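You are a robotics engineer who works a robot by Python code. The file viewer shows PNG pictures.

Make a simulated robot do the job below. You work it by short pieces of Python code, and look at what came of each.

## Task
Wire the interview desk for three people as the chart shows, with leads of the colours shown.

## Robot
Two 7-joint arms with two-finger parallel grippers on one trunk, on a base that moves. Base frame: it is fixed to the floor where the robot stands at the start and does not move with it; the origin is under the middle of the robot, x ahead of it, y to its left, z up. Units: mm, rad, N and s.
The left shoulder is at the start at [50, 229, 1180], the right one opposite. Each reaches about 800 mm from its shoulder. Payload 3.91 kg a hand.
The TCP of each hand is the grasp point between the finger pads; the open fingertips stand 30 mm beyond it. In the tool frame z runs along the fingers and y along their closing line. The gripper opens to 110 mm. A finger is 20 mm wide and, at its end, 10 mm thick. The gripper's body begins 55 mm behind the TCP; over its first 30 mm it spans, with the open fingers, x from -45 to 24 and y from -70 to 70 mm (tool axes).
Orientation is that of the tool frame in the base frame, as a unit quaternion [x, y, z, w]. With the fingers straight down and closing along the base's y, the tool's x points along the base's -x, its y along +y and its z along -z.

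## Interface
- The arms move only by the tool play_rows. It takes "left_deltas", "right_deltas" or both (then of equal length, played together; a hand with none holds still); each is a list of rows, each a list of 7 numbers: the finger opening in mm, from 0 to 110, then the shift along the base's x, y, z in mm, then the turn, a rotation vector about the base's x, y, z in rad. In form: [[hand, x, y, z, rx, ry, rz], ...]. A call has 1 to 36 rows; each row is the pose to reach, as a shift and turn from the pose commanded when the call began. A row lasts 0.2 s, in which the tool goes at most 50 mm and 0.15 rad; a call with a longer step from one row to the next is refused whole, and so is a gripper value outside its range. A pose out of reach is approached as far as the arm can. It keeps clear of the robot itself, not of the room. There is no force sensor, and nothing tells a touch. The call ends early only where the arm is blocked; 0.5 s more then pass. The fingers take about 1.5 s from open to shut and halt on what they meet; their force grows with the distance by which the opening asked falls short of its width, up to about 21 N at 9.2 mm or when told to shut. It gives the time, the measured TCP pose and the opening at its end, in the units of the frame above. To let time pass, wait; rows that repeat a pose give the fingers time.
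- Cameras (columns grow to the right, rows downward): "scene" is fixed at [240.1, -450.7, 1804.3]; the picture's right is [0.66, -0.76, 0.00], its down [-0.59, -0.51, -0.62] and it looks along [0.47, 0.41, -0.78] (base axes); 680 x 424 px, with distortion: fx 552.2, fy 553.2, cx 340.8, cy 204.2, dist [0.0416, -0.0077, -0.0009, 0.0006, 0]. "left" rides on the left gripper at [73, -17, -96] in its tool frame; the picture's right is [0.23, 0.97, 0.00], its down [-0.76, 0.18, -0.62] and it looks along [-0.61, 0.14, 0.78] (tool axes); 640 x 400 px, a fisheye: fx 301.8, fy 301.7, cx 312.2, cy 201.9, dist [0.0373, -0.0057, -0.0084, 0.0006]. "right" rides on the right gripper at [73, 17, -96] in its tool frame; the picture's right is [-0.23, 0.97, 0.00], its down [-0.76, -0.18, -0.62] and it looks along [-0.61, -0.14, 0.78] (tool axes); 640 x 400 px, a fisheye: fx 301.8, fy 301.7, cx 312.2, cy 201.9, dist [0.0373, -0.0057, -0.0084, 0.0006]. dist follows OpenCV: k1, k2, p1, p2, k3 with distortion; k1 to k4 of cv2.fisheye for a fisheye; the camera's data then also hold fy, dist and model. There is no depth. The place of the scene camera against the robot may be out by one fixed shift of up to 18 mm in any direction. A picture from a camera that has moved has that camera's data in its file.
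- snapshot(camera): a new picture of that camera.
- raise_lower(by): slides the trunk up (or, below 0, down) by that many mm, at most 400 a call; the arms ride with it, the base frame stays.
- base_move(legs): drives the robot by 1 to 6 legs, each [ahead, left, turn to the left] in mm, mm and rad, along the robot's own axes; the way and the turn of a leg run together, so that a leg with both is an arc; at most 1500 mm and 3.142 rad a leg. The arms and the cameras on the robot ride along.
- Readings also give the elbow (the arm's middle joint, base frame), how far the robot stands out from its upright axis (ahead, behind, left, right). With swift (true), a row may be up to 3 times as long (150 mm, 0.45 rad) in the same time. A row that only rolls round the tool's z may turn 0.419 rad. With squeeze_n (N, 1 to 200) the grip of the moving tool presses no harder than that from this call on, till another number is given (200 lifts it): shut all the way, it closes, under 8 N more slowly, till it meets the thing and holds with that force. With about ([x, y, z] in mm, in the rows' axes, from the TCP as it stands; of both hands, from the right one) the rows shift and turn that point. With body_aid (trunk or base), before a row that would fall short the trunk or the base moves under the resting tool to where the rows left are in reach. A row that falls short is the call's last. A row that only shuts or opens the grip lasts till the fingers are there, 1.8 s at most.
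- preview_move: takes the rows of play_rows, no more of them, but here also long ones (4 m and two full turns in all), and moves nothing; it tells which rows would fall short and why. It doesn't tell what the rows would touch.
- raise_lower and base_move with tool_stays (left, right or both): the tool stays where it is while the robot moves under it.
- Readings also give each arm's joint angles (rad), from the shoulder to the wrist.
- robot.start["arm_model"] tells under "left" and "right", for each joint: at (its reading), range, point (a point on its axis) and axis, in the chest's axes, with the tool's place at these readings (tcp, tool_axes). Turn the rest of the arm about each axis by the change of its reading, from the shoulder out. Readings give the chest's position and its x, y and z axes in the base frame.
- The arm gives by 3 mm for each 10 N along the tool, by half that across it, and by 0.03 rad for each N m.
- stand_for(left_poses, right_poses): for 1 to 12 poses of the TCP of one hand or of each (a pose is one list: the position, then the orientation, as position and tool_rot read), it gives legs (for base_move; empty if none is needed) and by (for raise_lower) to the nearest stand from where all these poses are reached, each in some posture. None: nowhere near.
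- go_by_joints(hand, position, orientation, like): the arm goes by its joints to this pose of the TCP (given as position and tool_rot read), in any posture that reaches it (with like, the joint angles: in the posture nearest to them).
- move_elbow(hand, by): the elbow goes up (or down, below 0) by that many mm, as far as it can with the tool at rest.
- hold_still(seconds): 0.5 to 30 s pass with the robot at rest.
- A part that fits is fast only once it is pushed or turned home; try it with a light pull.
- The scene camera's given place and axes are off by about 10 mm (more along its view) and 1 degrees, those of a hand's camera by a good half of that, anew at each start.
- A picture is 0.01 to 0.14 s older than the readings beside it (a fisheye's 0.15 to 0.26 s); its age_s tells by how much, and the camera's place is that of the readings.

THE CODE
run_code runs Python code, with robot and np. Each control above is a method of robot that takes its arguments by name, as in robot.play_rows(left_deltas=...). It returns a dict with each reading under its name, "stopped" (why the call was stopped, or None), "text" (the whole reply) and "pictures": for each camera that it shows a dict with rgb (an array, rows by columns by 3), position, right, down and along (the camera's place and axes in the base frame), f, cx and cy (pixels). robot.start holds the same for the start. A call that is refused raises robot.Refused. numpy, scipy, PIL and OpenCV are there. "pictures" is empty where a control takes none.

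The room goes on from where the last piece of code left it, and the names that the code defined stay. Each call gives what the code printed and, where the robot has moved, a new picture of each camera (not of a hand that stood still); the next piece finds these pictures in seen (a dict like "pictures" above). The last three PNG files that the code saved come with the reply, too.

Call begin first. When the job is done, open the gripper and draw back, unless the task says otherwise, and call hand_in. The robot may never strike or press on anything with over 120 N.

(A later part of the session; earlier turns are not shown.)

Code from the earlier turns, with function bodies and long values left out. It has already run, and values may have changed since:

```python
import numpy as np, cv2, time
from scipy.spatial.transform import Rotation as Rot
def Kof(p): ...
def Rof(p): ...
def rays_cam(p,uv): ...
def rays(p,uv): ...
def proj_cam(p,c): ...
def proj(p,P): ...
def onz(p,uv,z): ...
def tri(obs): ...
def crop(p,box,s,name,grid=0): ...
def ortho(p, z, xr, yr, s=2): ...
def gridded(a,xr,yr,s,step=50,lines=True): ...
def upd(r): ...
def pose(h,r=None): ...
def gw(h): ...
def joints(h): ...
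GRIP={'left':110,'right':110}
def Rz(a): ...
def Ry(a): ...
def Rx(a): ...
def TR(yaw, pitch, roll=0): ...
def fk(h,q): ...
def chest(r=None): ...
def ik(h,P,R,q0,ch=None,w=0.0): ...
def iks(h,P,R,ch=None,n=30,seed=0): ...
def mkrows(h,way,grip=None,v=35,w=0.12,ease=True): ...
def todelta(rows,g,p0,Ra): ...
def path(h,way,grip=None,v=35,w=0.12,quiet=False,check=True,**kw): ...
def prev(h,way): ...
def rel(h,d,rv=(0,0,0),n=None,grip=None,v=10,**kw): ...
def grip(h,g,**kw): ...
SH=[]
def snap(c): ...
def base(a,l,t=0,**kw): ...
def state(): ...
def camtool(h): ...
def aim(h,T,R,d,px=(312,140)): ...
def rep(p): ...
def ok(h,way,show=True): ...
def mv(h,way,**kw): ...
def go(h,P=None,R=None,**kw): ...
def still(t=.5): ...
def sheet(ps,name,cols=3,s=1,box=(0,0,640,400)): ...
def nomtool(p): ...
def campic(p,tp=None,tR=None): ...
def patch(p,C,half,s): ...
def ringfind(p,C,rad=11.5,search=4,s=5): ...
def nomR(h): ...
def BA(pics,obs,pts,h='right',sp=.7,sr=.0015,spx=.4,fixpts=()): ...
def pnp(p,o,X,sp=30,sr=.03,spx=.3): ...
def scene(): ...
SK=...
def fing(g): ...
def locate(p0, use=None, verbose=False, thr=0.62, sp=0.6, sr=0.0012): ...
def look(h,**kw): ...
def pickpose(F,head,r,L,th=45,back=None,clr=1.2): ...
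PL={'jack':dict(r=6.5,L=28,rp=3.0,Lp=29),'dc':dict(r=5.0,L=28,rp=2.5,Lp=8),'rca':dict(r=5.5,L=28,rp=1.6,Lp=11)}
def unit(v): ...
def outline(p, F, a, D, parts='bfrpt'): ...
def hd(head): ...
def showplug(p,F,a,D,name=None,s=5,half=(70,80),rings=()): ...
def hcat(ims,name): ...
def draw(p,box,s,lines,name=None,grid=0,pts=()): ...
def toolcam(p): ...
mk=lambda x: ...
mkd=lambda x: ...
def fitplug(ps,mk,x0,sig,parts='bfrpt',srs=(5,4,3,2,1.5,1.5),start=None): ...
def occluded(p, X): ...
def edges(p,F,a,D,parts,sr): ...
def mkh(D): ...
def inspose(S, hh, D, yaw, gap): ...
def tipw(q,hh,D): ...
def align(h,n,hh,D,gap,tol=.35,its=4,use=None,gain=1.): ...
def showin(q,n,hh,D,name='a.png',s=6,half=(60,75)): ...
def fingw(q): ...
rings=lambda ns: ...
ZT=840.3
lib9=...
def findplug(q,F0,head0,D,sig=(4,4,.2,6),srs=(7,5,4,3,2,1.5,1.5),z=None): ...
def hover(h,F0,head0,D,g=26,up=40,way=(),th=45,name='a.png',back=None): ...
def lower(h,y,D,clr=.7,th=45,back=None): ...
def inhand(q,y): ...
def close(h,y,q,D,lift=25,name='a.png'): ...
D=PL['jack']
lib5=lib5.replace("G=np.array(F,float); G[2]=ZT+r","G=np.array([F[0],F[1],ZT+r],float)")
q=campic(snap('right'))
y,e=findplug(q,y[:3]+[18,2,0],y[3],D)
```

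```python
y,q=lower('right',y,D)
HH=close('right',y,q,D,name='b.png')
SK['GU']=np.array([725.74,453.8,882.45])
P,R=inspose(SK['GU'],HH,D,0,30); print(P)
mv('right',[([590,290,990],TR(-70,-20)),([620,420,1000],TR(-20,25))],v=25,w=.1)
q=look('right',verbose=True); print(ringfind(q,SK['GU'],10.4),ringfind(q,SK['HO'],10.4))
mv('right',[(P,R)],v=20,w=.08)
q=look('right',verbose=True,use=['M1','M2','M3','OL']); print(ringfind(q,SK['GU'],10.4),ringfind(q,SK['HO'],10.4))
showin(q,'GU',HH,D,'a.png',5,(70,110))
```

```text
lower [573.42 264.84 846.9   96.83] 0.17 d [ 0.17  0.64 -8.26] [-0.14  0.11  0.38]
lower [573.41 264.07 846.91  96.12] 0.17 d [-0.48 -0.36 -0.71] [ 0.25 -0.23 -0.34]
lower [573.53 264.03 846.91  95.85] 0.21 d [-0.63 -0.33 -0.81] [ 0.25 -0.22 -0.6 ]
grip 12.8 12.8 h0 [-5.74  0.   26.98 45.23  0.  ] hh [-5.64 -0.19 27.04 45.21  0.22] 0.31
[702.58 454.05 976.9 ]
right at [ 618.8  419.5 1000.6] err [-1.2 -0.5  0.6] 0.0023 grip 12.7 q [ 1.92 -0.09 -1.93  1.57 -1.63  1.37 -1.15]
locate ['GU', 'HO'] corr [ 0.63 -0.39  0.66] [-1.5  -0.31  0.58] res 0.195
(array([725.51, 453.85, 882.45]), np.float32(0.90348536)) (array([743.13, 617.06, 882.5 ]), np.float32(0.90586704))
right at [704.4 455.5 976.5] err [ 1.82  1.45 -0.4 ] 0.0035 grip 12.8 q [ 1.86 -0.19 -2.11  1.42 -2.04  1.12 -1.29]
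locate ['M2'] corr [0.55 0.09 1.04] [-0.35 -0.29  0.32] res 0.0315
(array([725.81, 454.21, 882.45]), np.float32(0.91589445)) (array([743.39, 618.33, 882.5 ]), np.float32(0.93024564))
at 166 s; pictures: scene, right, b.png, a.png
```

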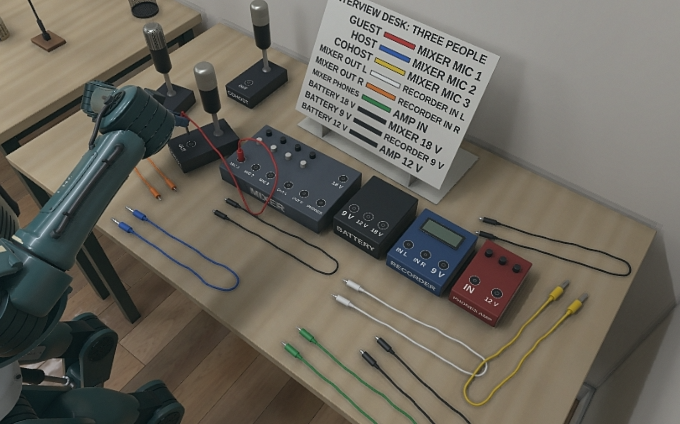

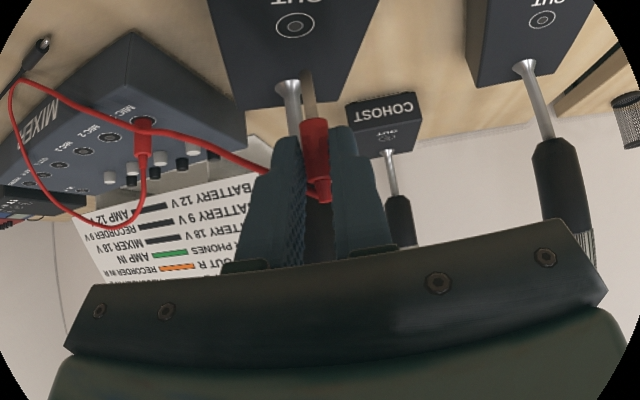

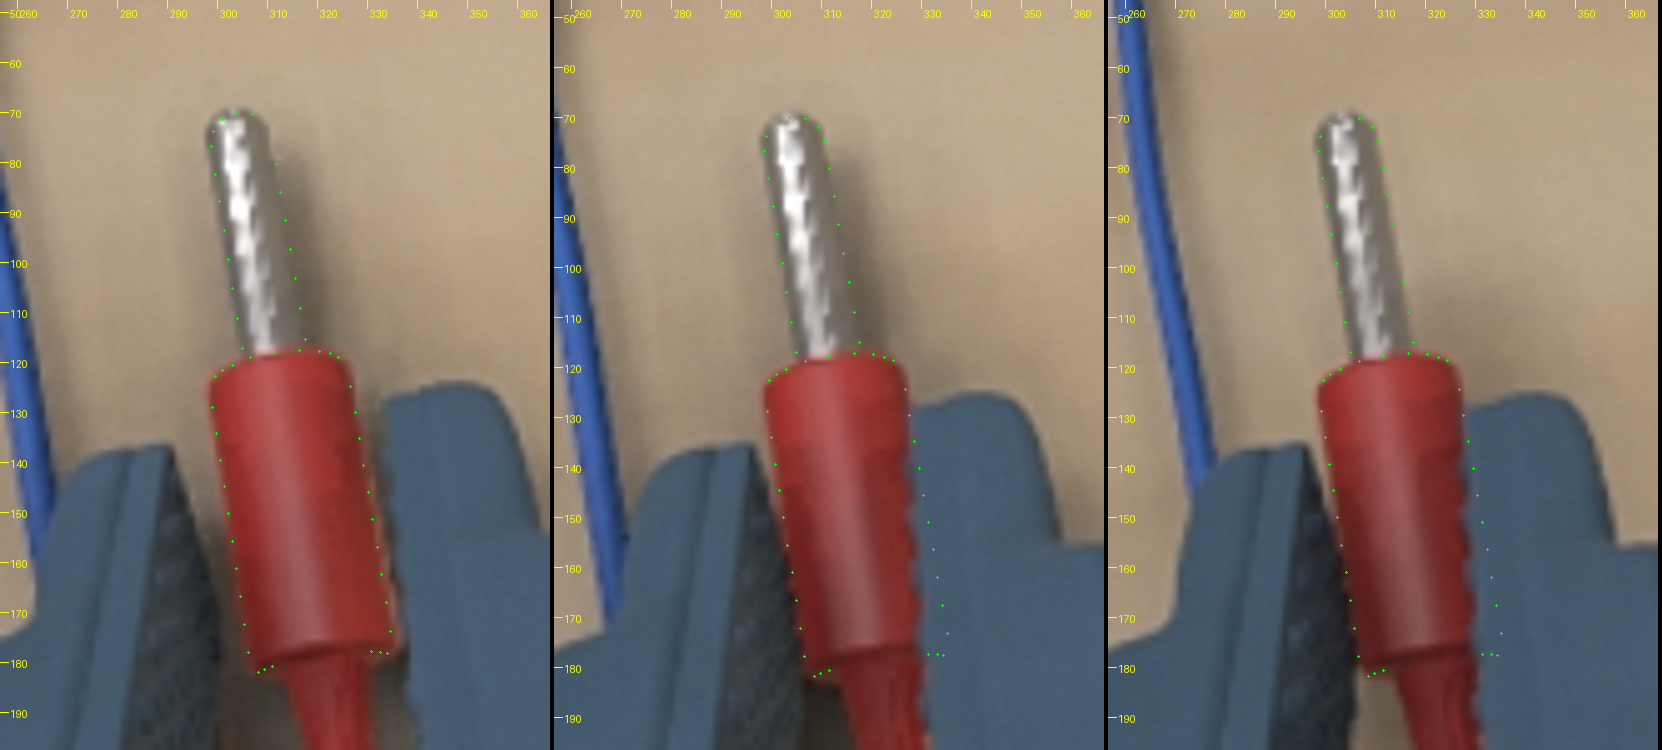

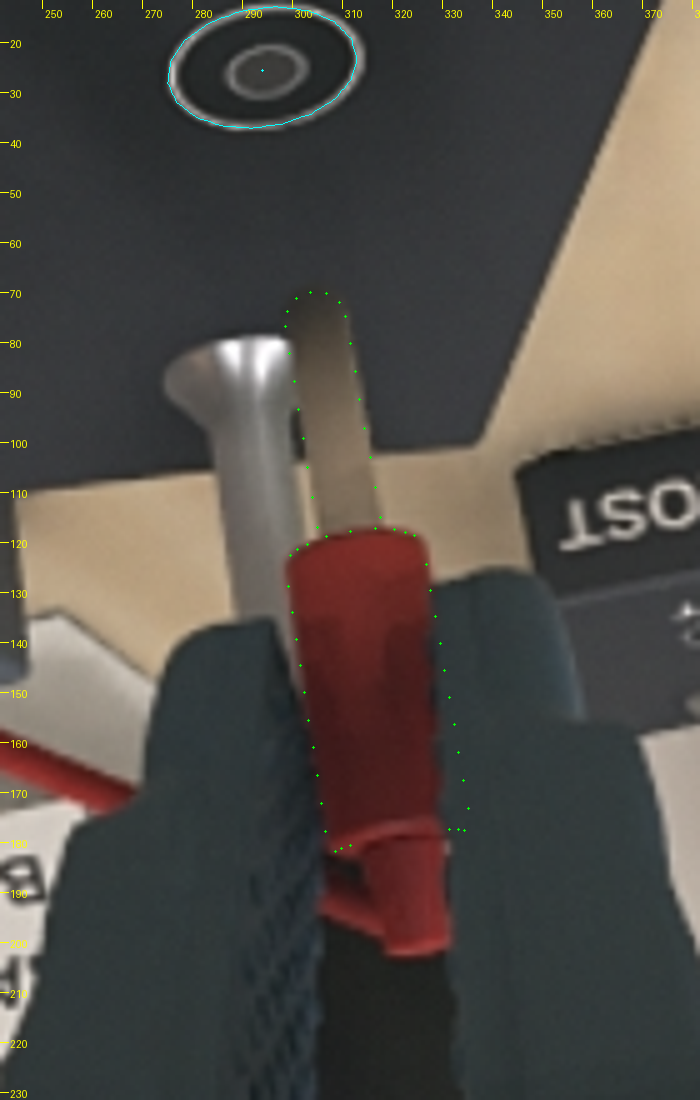

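```python
lib10=r'''
ST={}
def enter(h,n,hh,D,use=None,depth=4.5,name='a.png'):
    q=align(h,n,hh,D,9,its=2,use=use); q=align(h,n,hh,D,2.5,use=use); T,w=tipw(q,hh,D); ims=[showin(q,n,hh,D,None,5,(45,70))]
    dz=T[2]-SK[n][2]+depth; rel(h,[0,0,-dz],v=1.5); ST['cz']=-depth
    q=look(h,use=use); T,w=tipw(q,hh,D); print('entered',T-SK[n],np.degrees(w[:2]),list(q['rings'])); ims.append(showin(q,n,hh,D,None,5,(45,70)))
    if name: hcat(ims,name)
    return q,T-SK[n]
def seat(h,n,hh,D,use=None,maxlag=13,name='b.png'):
    ims=[]; last=None; done=False
    q=look(h,use=use); z=tipw(q,hh,D)[0][2]-SK[n][2]
    for i in range(12):
        lag=z-ST['cz']
        if lag>maxlag: break
        dz=float(np.clip(min(D['Lp']+z+1.5,maxlag+1-lag),2,6)); rel(h,[0,0,-dz],v=2); ST['cz']-=dz
        q=look(h,use=use); T,w=tipw(q,hh,D); zn=T[2]-SK[n][2]
        print('seat cmd',round(ST['cz'],1),T-SK[n],np.degrees(w[:2]),list(q['rings'])); ims.append(showin(q,n,hh,D,None,4,(40,70)))
        if zn<-D['Lp']+1.2 and z-zn<.5 and zn-ST['cz']>7: done=True; z=zn; break
        z=zn
    up=z-ST['cz']+1.0; rel(h,[0,0,up],v=3); ST['cz']+=up
    q=look(h,use=use); T,w=tipw(q,hh,D); print('done',done,'after light pull',T-SK[n],list(q['rings'])); ims.append(showin(q,n,hh,D,None,4,(40,70)))
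    hcat(ims[-5:],name); return done
def release(h,g=24,backoff=45,up=25):
    grip(h,g); still(); P,R=pose(h); f=unit([R[0,2],R[1,2],0]); go(h,P-f*backoff+[0,0,up],v=12,quiet=True); return look(h)
'''
open('lib10.py','w').write(lib10); exec(lib10)
SK['HO']=np.array([743.3,617.7,882.45]); SK['GU']=np.array([725.75,454.0,882.45])
U=['GU','HO','M2','M3','OL']
q,e=enter('right','GU',HH,D,U)
if e[2]<-2.5 and np.linalg.norm(e[:2])<1.3: seat('right','GU',HH,D,U)
```

```text
align GU err [ -0.94  -0.5  -21.12] tilt [-0.19  0.05] ['GU', 'HO', 'M2']
align GU err [-0.21  0.37 -0.39] tilt [-0.13  0.01] ['GU', 'HO']
align GU err [-0.34  0.52 -7.05] tilt [-0.13  0.01] ['GU', 'HO']
align GU err [ 0.1  -0.74  0.56] tilt [-0.16  0.05] ['GU', 'HO']
align GU err [-0.1  -0.62  0.4 ] tilt [-0.15  0.06] ['GU', 'HO']
align GU err [ 0.1   0.87 -0.81] tilt [-0.15  0.01] ['GU', 'HO']
entered [ 0.05 -0.23 -4.75] [0.   0.17] ['GU', 'HO']
seat cmd -10.5 [-0.59 -0.14 -9.98] [-0.05  0.21] ['GU', 'HO']
seat cmd -16.5 [ -0.33  -0.17 -15.51] [-0.11  0.26] ['GU', 'HO']
seat cmd -22.5 [  0.25  -0.19 -18.69] [0.3  0.29] ['GU', 'HO']
seat cmd -28.5 [  0.58  -0.06 -23.76] [0.59 0.26] ['GU', 'HO']
seat cmd -34.5 [  0.94   0.04 -29.64] [0.68 0.4 ] ['GU']
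seat cmd -36.5 [  1.06   0.03 -29.68] [0.72 0.32] ['GU']
seat cmd -38.5 [  1.46  -0.03 -29.75] [1.02 0.21] ['GU']
done True after light pull [  0.09  -0.04 -29.62] ['GU']
at 184 s; pictures: scene, right, a.png, b.png
```

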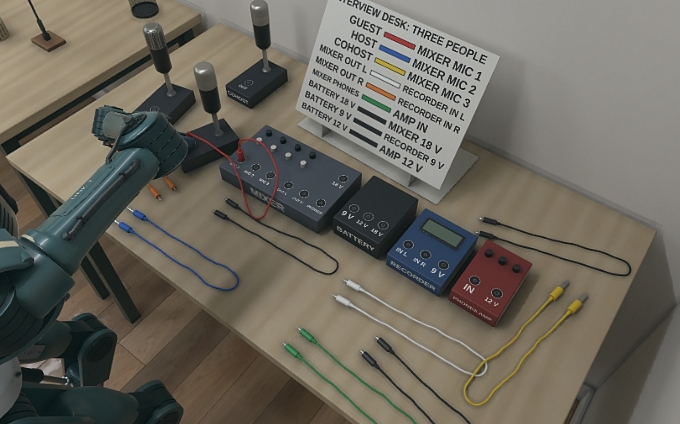

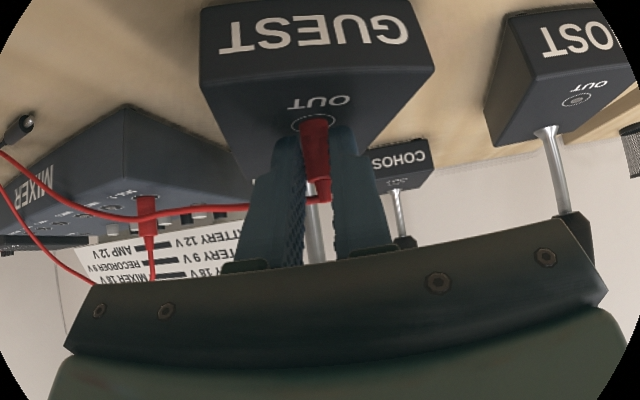

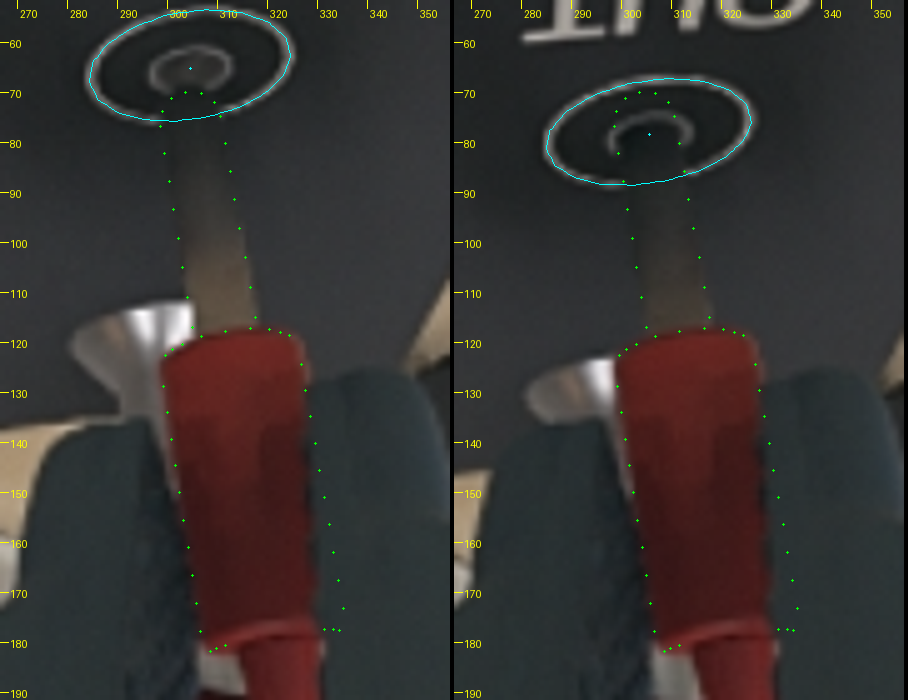

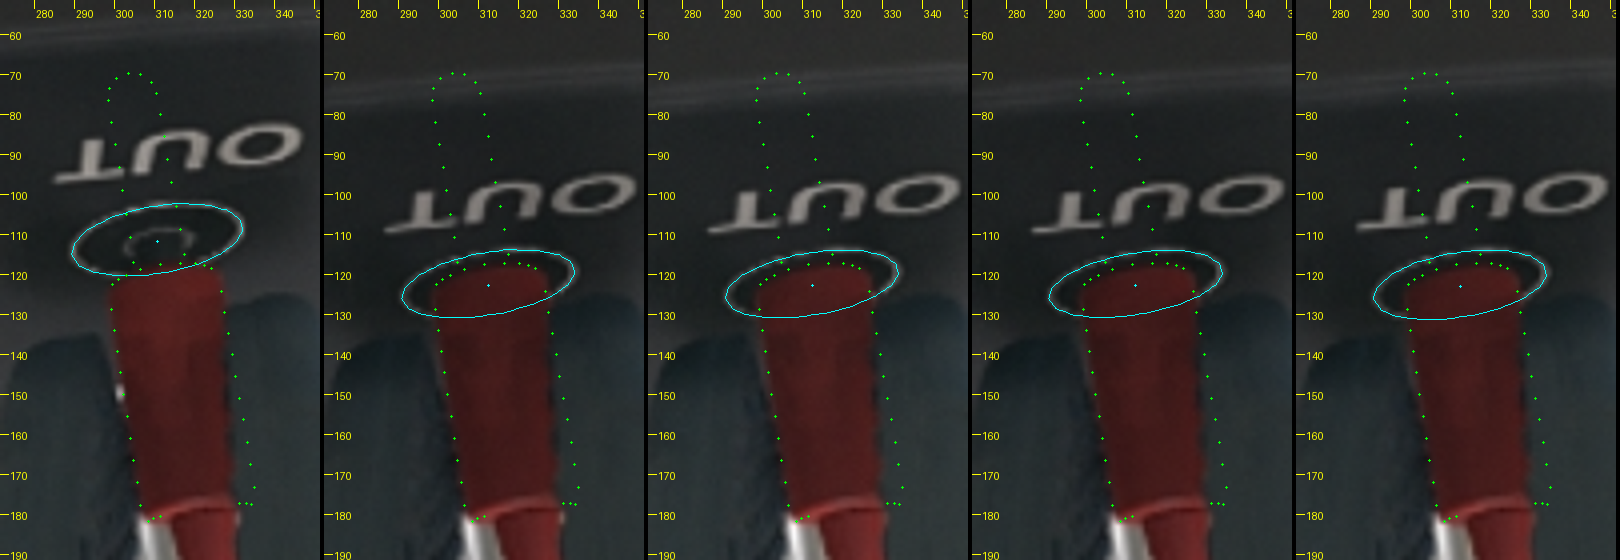

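```python
q=release('right')
mv('right',[([610,400,1030],TR(-10,30)),([610,290,1060],TR(-10,10))]); grip('right',90)
qa=look('right',verbose=True)
go('right',[560,100,1080],TR(-60,-10)); qb=look('right',verbose=True)
Sp=scene()
hcat([crop(qa,(100,0,560,280),2.2,None,20),crop(Sp,(140,100,340,260),4,None,20)],'a.png')
```

```text
right at [ 609.6  289.6 1059.1] err [-0.4 -0.4 -0.9] 0.0044 grip 24.5 q [ 1.89  0.44 -1.73  1.83 -1.48  1.47 -1.59]
locate ['GU', 'M2', 'M3'] corr [0.44 0.07 0.46] [-0.16 -0.57  0.45] res 0.1785
right at [ 558.7  100.1 1079.9] err [-1.3  0.1 -0.1] 0.0058 grip 90.0 q [ 1.95  1.09 -1.74  1.97 -1.19  1.59 -1.2 ]
locate ['M2', 'M3', 'OL', 'OR', 'PH'] corr [-0.35 -0.87  0.72] [-0.16 -0.17 -0.49] res 0.1485
at 196 s; pictures: scene, right, a.png
```

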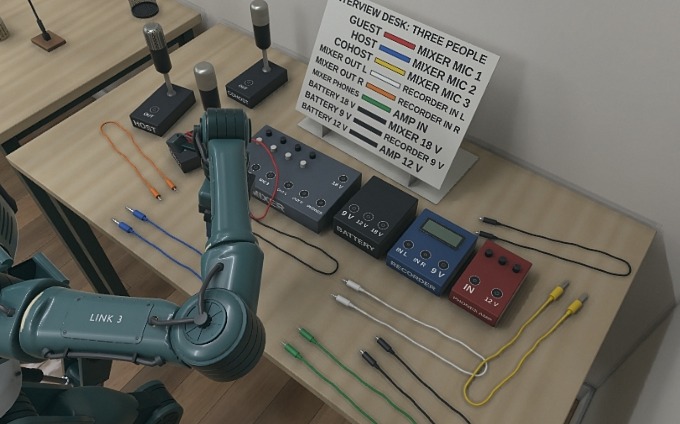

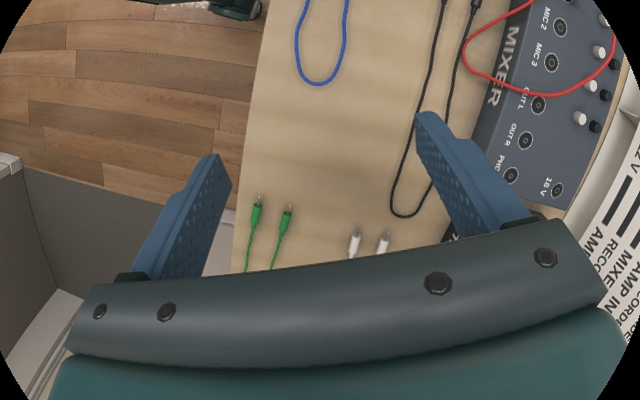

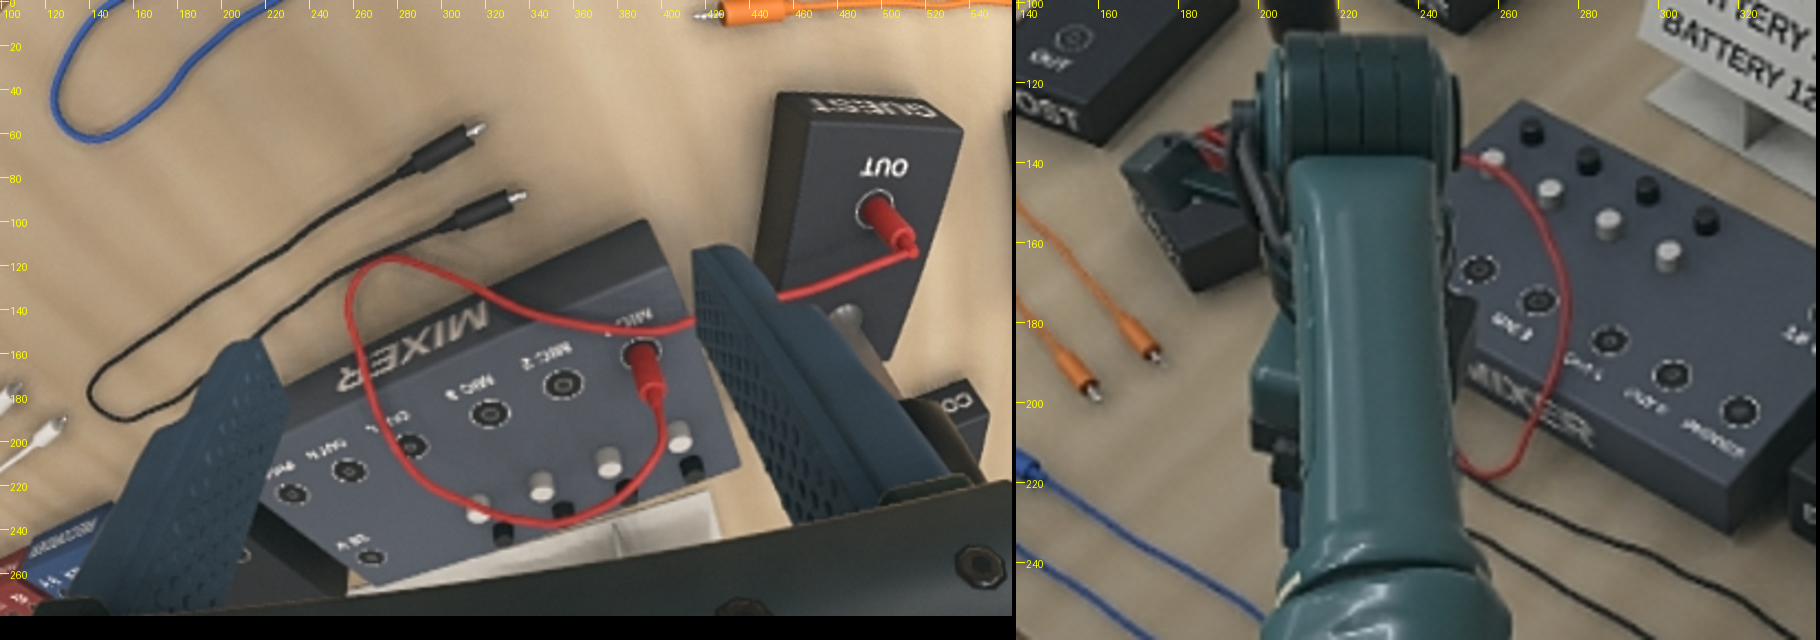

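```python
def cmask(p,col):
    hsv=cv2.cvtColor(p['rgb'],cv2.COLOR_RGB2HSV).astype(int); H,S_,V=hsv[...,0],hsv[...,1],hsv[...,2]
    m={'red':((H<6)|(H>172))&(S_>110)&(V>50),'blue':(H>105)&(H<120)&(S_>120)&(V>70),'yellow':(H>20)&(H<32)&(S_>140)&(V>70),'orange':(H>7)&(H<16)&(S_>150)&(V>90),'green':(H>55)&(H<78)&(S_>90)&(V>45)}[col]
    return m
def carve(ps,col,lo,hi,step=2.5,dil=1):
    g=np.mgrid[lo[0]:hi[0]:step,lo[1]:hi[1]:step,lo[2]:hi[2]:step].reshape(3,-1).T
    for p in ps:
        m=cv2.dilate(cmask(p,col).astype(np.uint8),np.ones((2*dil+1,2*dil+1))); uv=np.round(proj(p,g)).astype(int)
        k=(uv[:,0]>=0)&(uv[:,0]<m.shape[1])&(uv[:,1]>=0)&(uv[:,1]<m.shape[0]); g=g[k]; uv=uv[k]; g=g[m[uv[:,1],uv[:,0]]>0]
    return g
def thin(g,r=14):
    out=[]
    while len(g):
        k=np.linalg.norm(g-g[0],axis=1)<r; out.append(g[k].mean(0)); g=g[~k]
    return np.array(out)
g=carve([qa,qb],'red',(620,150,840),(860,480,1030),dil=0); print(thin(g,20).round())
g=carve([qa,Sp],'red',(620,150,840),(860,480,1030),dil=0); print(thin(g,20).round())
```

```text
[[665. 224. 950.]
 [664. 232. 976.]
 [664. 236. 990.]
 [668. 214. 914.]
 [674. 210. 887.]
 [681. 208. 865.]
 [690. 202. 851.]
 [694. 224. 848.]
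 [697. 194. 843.]
 [703. 244. 862.]
 [706. 186. 856.]
 [711. 260. 875.]
 [719. 186. 874.]
 [719. 274. 886.]
 [719. 263. 868.]
 [732. 186. 888.]
 [727. 283. 885.]
 [725. 272. 875.]
 [744. 188. 903.]
 [758. 193. 918.]
 [769. 203. 931.]
 [769. 271. 975.]
 [776. 218. 941.]
 [783. 240. 954.]
 [783. 264. 964.]
 [785. 279. 962.]
 [786. 228. 941.]
 [796. 283. 952.]
 [794. 258. 954.]
 [800. 269. 951.]
 [809. 286. 941.]
 [813. 267. 940.]
 [820. 296. 930.]
 [825. 283. 929.]
 [835. 295. 918.]
 [847. 299. 905.]
 [853. 293. 903.]
 [857. 302. 896.]]
[[691. 199. 849.]
 [692. 390. 962.]
 [694. 202. 842.]
 [698. 401. 953.]
 [706. 186. 858.]
 [707. 418. 942.]
 [719. 186. 874.]
 [718. 436. 930.]
 [724. 448. 913.]
 [731. 460. 898.]
 [733. 186. 889.]
 [730. 455. 915.]
 [738. 470. 885.]
 [740. 466. 901.]
 [746. 188. 904.]
 [757. 192. 915.]
 [771. 204. 931.]
 [782. 223. 943.]
 [787. 269. 961.]
 [786. 239. 953.]
 [792. 278. 954.]
 [815. 315. 914.]
 [826. 320. 898.]
 [832. 323. 887.]
 [851. 323. 846.]]
at 196 s; pictures: none, as the robot has not moved
```

```python
def chs(x,y,hd_=0,z=1178): return (np.array([x,y,z],float),Rz(hd_))
def feas(h,P,R,ch,n=12):
    s=iks(h,P,R,ch,n); s=[t for t in s if t[1][5]>0 and t[1][2]<0]
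    return (round(s[0][0],2),s[0][1].round(2),s[0][2].round()) if s else None
for yaw in (60,80):
    for b in [(200,0),(250,0),(250,100)]:
        P,R=inspose(SK['M18'],HH,PL['dc'],yaw,0); print('M18',yaw,b,feas('right',P,R,chs(*b)))
for h,b in [('right',(250,600)),('right',(250,700)),('left',(250,280)),('left',(220,280))]:
    P,R=inspose(SK['CO'],HH,D,0,0); print('CO',h,b,feas(h,P,R,chs(*b)))
for h,b in [('right',(170,500)),('right',(170,600))]:
    P,R=inspose(SK['HO'],HH,D,10,0); print('HO',h,b,feas(h,P,R,chs(*b)))
    P,R=pickpose([486,410],96,6.6,28); print('blue',h,b,feas(h,P,R,chs(*b)))
pt=toolcam(SH[qb['id']])
print(onz(pt,[(95,283),(560,218)],-55)); print(onz(pt,[(64,346),(607,291)],-80))
```

```text
M18 60 (200, 0) (np.float64(0.23), array([ 1.6 , -0.12, -2.33,  0.64, -0.25,  0.52,  2.24]), array([ 556., -176., 1172.]))
M18 60 (250, 0) (np.float64(0.21), array([ 1.62,  0.07, -2.09,  1.06, -0.99,  0.38,  2.79]), array([ 610., -235., 1184.]))
M18 60 (250, 100) (np.float64(0.41), array([ 1.68,  0.33, -2.15,  1.25, -0.81,  0.35,  2.53]), array([ 598., -213., 1199.]))
M18 80 (200, 0) None
M18 80 (250, 0) (np.float64(0.19), array([ 1.63, -0.08, -2.38,  0.69,  0.01,  0.73,  1.78]), array([ 608., -190., 1181.]))
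M18 80 (250, 100) (np.float64(0.24), array([ 1.68,  0.19, -2.32,  0.92, -0.07,  0.73,  1.68]), array([ 607., -173., 1197.]))
CO right (250, 600) (np.float64(0.5), array([ 1.43,  0.28, -1.65,  1.12, -2.36,  0.96, -2.  ]), array([ 600.,  305., 1133.]))
CO right (250, 700) (np.float64(0.55), array([ 1.63,  0.47, -2.02,  1.24, -2.16,  0.71, -1.94]), array([ 584.,  346., 1187.]))
CO left (250, 280) (np.float64(0.08), array([ 0.85,  0.34, -0.5 ,  1.25, -2.78,  1.16, -2.78]), array([534., 602., 997.]))
CO left (220, 280) (np.float64(0.11), array([ 0.96,  0.29, -0.54,  1.05, -2.76,  1.08, -2.82]), array([ 525.,  589., 1019.]))
HO right (170, 500) (np.float64(0.14), array([ 1.19, -0.03, -1.42,  1.37, -2.72,  1.36, -1.9 ]), array([ 508.,  302., 1065.]))
blue right (170, 500) (np.float64(0.4), array([ 0.64,  1.08, -1.12,  2.12, -1.5 ,  0.89, -0.96]), array([ 323.,    6., 1053.]))
HO right (170, 600) (np.float64(0.3), array([ 1.88,  0.08, -2.27,  1.67, -2.29,  0.87, -1.27]), array([ 519.,  360., 1261.]))
blue right (170, 600) (np.float64(0.09), array([ 1.8 ,  1.26, -2.47,  2.03, -0.77,  0.65, -1.65]), array([ 328.,   80., 1187.]))
[[ 21.99 -55.36 -55.  ]
 [ 20.93  56.69 -55.  ]]
[[ 35.25 -34.13 -80.  ]
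 [ 35.1   42.94 -80.  ]]
at 196 s; pictures: none, as the robot has not moved
```

```python
go('right',[560,180,1060],TR(-80,-30))
base(0,170); still(1)
y,q=hover('right',[486,410],96,D,g=26)
```

```text
right at [ 561.8  181.3 1059.5] err [ 1.8  1.3 -0.5] 0.003 grip 90.0 q [ 1.83  1.06 -1.74  2.   -1.04  1.22 -0.89]
base None [169.9, 515.6, -0.002] [459.0, 295.0, 593.0, 556.0]
right at [489.1 374.  908.6] err [-0.58 -1.01 -0.68] 0.0044 grip 26.2 q [ 1.37  1.19 -1.88  2.16 -1.19  0.68 -1.09]
plug [485.7  405.62 846.86  97.31] 0.15 []
at 206 s; pictures: scene, right, left, a.png
```

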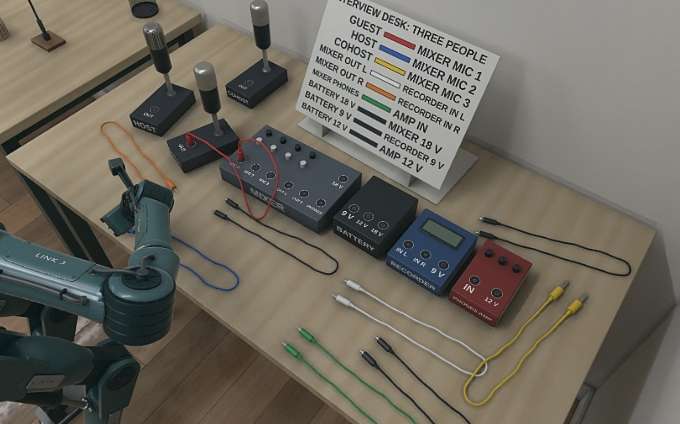

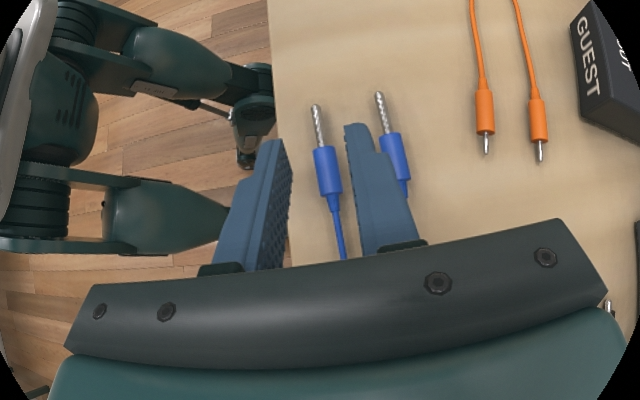

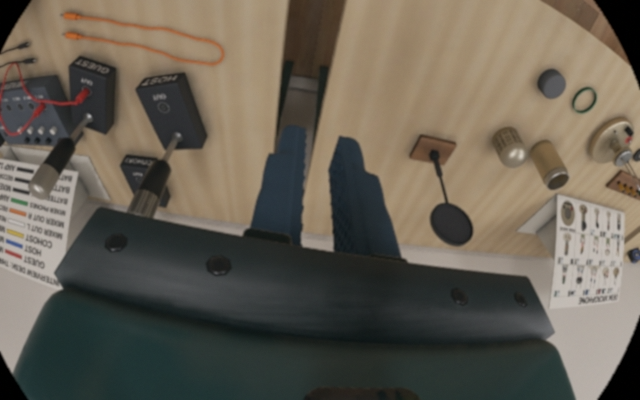

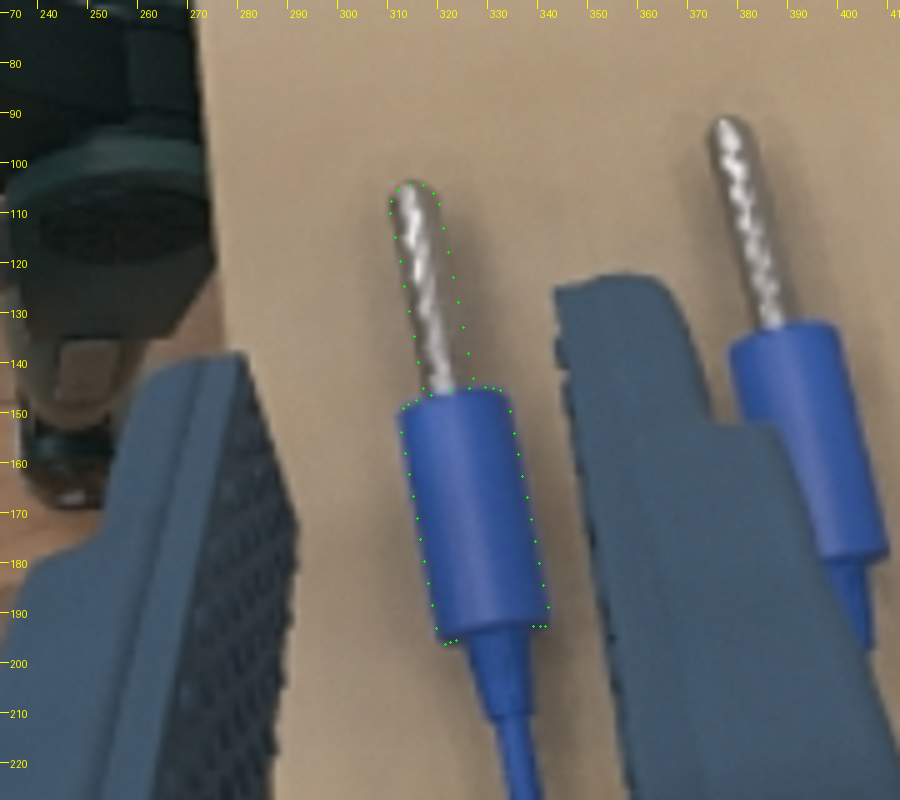

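```python
y,q=lower('right',y,D)
HH=close('right',y,q,D,name='b.png')
P,R=inspose(SK['HO'],HH,D,15,30); print(P)
mv('right',[([530,430,980],TR(-65,-20)),([620,570,995],TR(-10,25)),(P,R)],v=22,w=.09)
q=look('right',verbose=True); print(ringfind(q,SK['HO'],10.4))
showin(q,'HO',HH,D,'a.png',4,(70,110))
```

```text
lower [486.24 406.2  846.9   97.24] 0.08 d [-0.35  0.16 -9.03] [-0.38 -0.14  0.34]
lower [486.6  404.94 846.9   97.07] 0.06 d [-0.59 -0.04 -0.48] [ 0.11  0.11 -0.27]
grip 12.4 12.4 h0 [-5.35  0.   26.94 45.12  0.  ] hh [-5.42 -0.16 27.04 45.06  0.73] 0.26
[721.02 612.1  977.12]
right at [721.  611.8 977.1] err [-0.02 -0.3  -0.02] 0.0049 grip 12.3 q [ 1.81 -0.04 -2.09  1.49 -2.18  0.93 -1.5 ]
locate ['GU', 'HO'] corr [ 0.2  -0.24  0.6 ] [-0.62 -0.06  0.29] res 0.0345
(array([743.32, 617.71, 882.45]), np.float32(0.9149876))
at 220 s; pictures: scene, right, b.png, a.png
```

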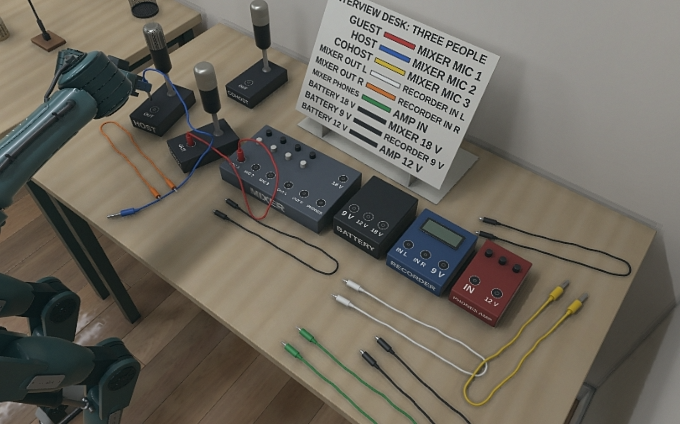

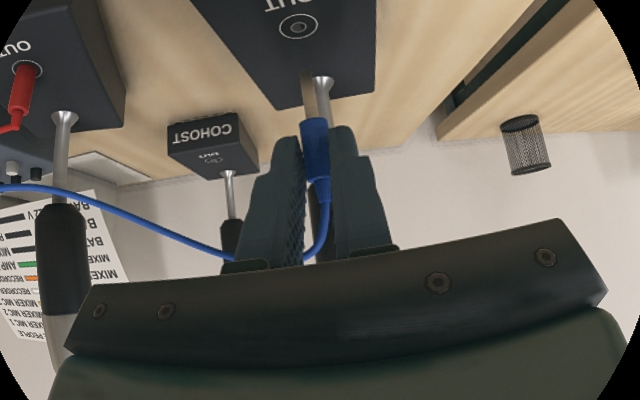

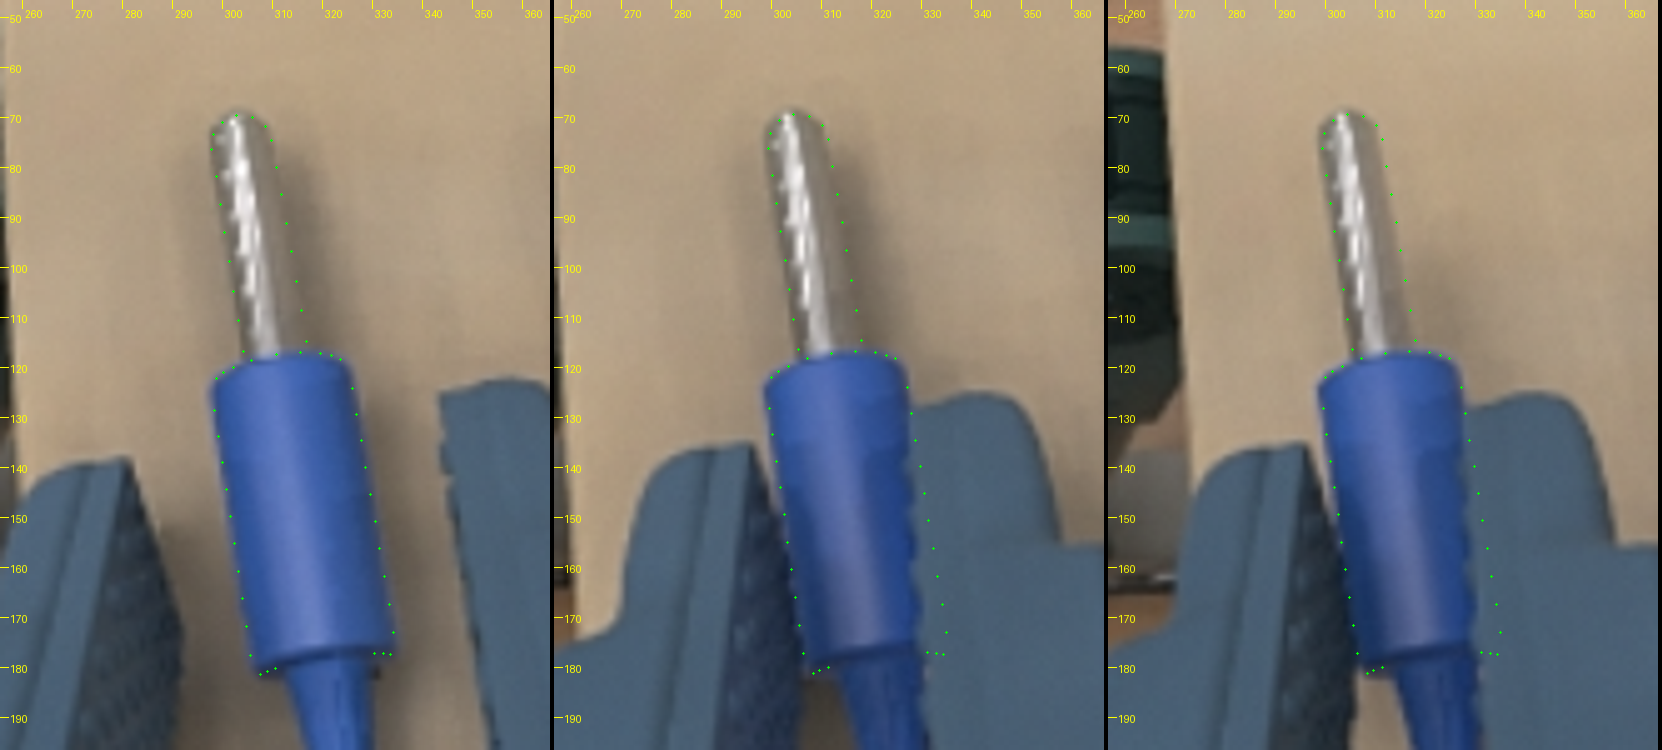

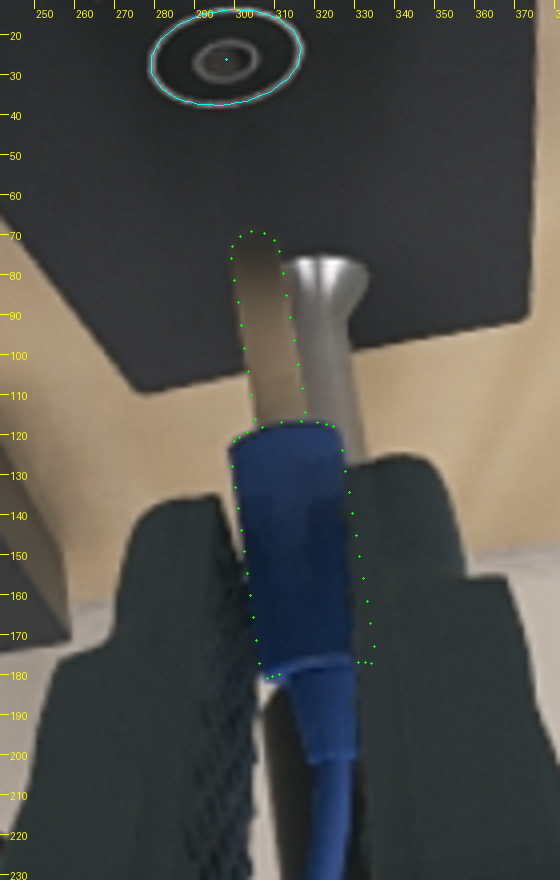

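```python
Sp=scene(); xr=(400,860);yr=(150,750)
gridded(ortho(Sp,ZT+5,xr,yr,2.5),xr,yr,2.5,50).save('a.png')
g=carve([q,Sp],'blue',(600,300,840),(860,650,1050),dil=0); print(thin(g,25).round())
```

```text
[[ 735.  450.  951.]
 [ 744.  618.  972.]
 [ 757.  486.  960.]
 [ 764.  510.  970.]
 [ 768.  528.  980.]
 [ 772.  568. 1000.]
 [ 796.  625.  962.]]
at 220 s; pictures: a.png
```

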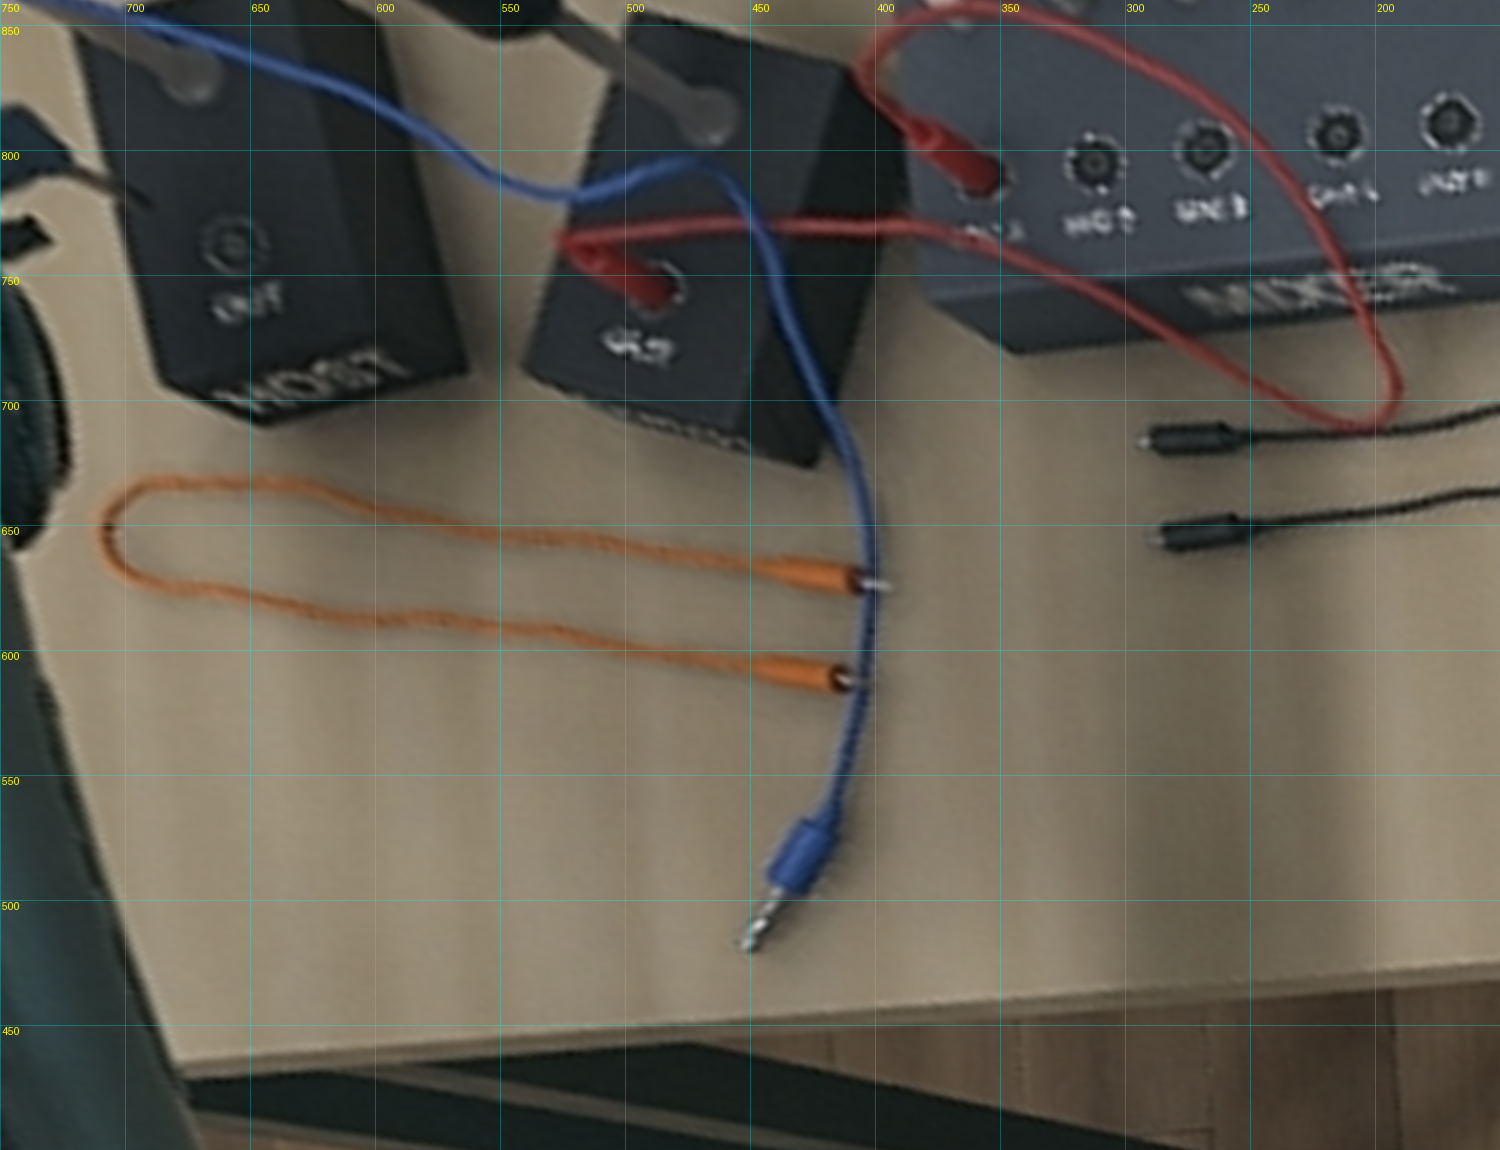

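```python
U=['HO']
q,e=enter('right','HO',HH,D,U)
if e[2]<-2.5 and np.linalg.norm(e[:2])<1.3: seat('right','HO',HH,D,U)
```

```text
align HO err [  0.31   0.28 -20.79] tilt [-0.17  0.03] ['HO']
align HO err [ 0.02 -0.38 -1.05] tilt [-0.11  0.05] ['HO']
align HO err [-0.04 -0.34 -7.61] tilt [-0.11  0.05] ['HO']
align HO err [0.41 0.37 1.23] tilt [-0.14  0.03] ['HO']
align HO err [ 0.57 -0.56  1.08] tilt [-0.03  0.08] []
align HO err [-1.15  0.35 -0.94] tilt [-0.12 -0.01] ['HO']
entered [ 0.97  0.03 -4.47] [-0.14  0.06] ['HO']
seat cmd -10.5 [-0.07 -0.03 -9.08] [-0.09  0.05] ['HO']
seat cmd -16.5 [  0.4    0.07 -14.48] [-0.08 -0.06] ['HO']
seat cmd -22.5 [ -0.13   0.49 -19.26] [0.24 0.21] []
seat cmd -28.5 [  0.62   0.72 -23.99] [0.44 0.17] []
seat cmd -34.5 [  0.67   0.15 -28.28] [0.53 0.26] ['HO']
seat cmd -37.1 [  1.08   0.49 -30.85] [0.67 0.19] []
seat cmd -39.1 [  1.23   0.93 -30.52] [0.9 0.2] []
done True after light pull [  0.5    0.44 -30.72] []
at 239 s; pictures: scene, right, a.png, b.png
```

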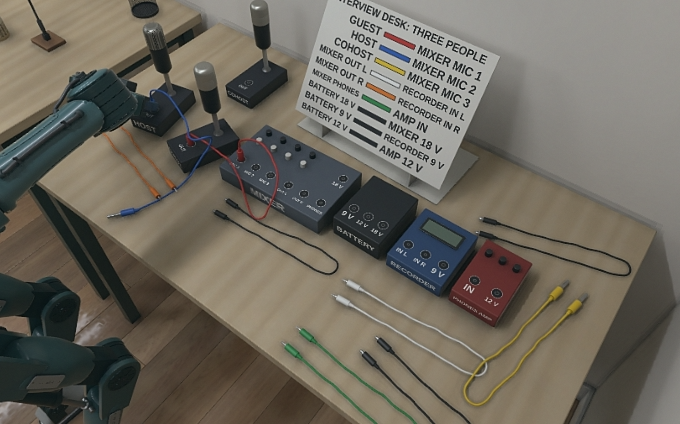

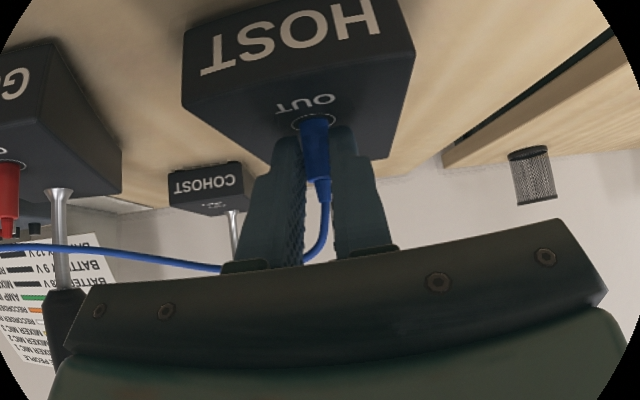

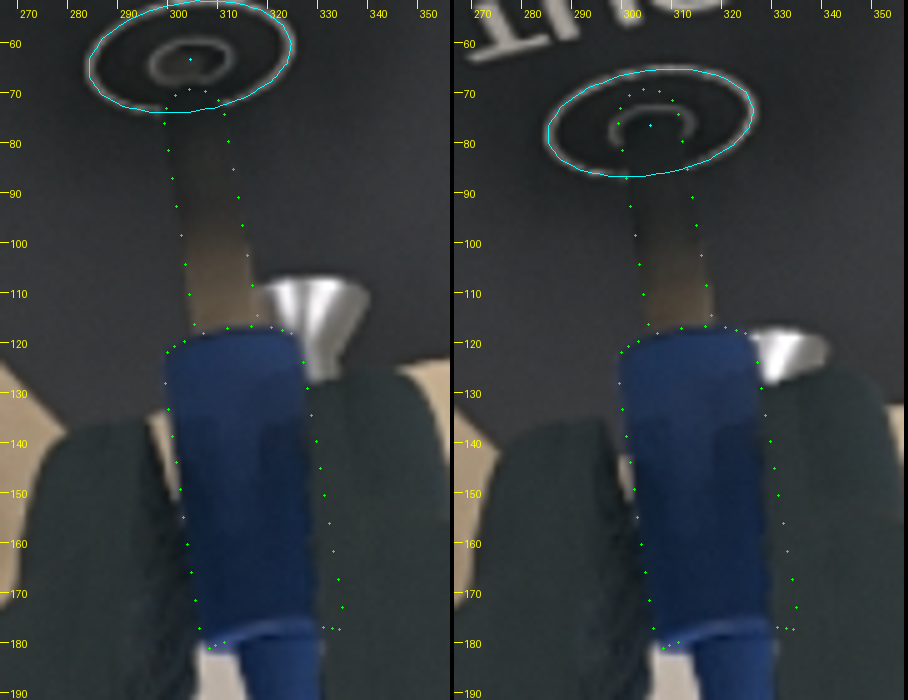

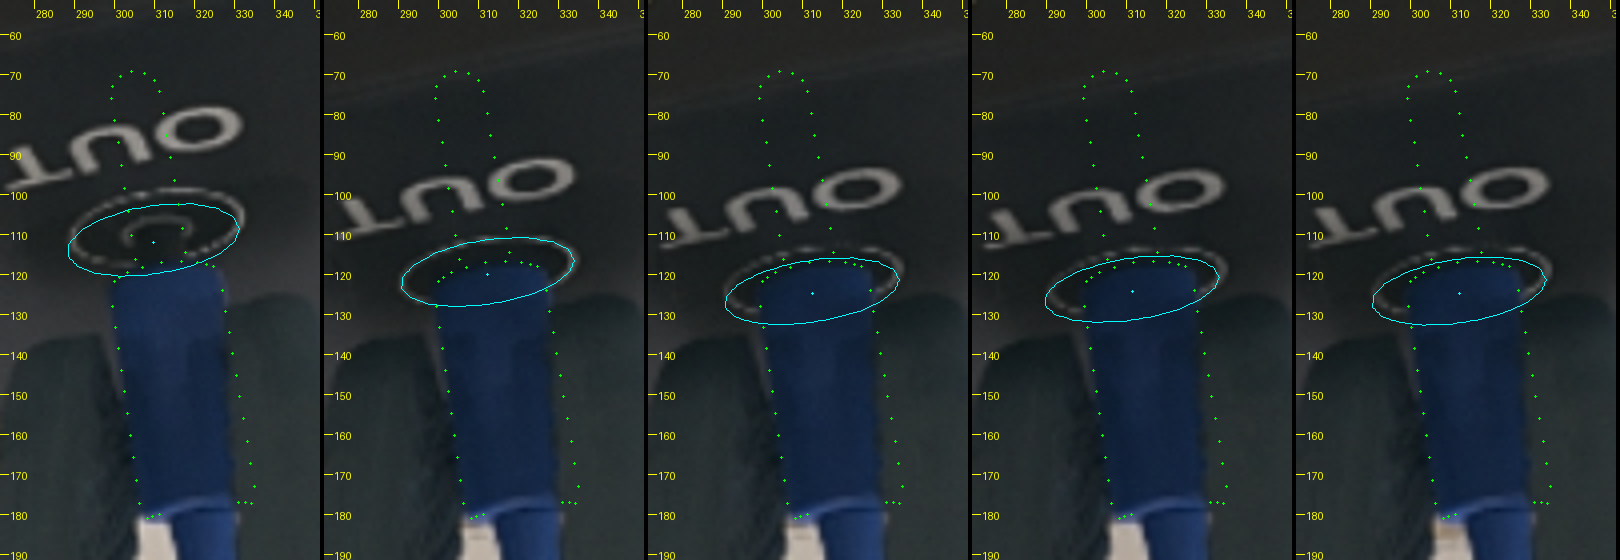

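```python
lib5=lib5.replace("10.4,3 if it==0 else 1.5","10.4,6 if it==0 else 2"); open('lib5.py','w').write(lib5); exec(lib5)
q=release('right'); crop(q,(200,0,440,200),4,'b.png')
P,R=pickpose([505,436],146,6.6,28)
way=[([620,560,1010],TR(0,20)),([560,450,1000],TR(-30,-20)),(P+[0,0,40],R)]
print(P,ok('right',way),feas('right',P,R,chest()))
if ok('right',way): y,q=hover('right',[505,436],146,D,g=24,way=way[:-1])
```

```text
[533.72 416.63 869.78] True (np.float64(0.3), array([ 1.64,  0.5 , -2.26,  1.55, -0.57,  1.11, -2.06]), array([ 498.,  152., 1186.]))
right at [534.6 416.8 909. ] err [ 0.43  0.48 -0.28] 0.014 grip 24.5 q [ 1.42  0.66 -1.83  1.61 -0.89  1.31 -1.81]
plug [503.93 431.95 846.89 149.2 ] 0.04 []
at 249 s; pictures: scene, right, b.png, a.png
```

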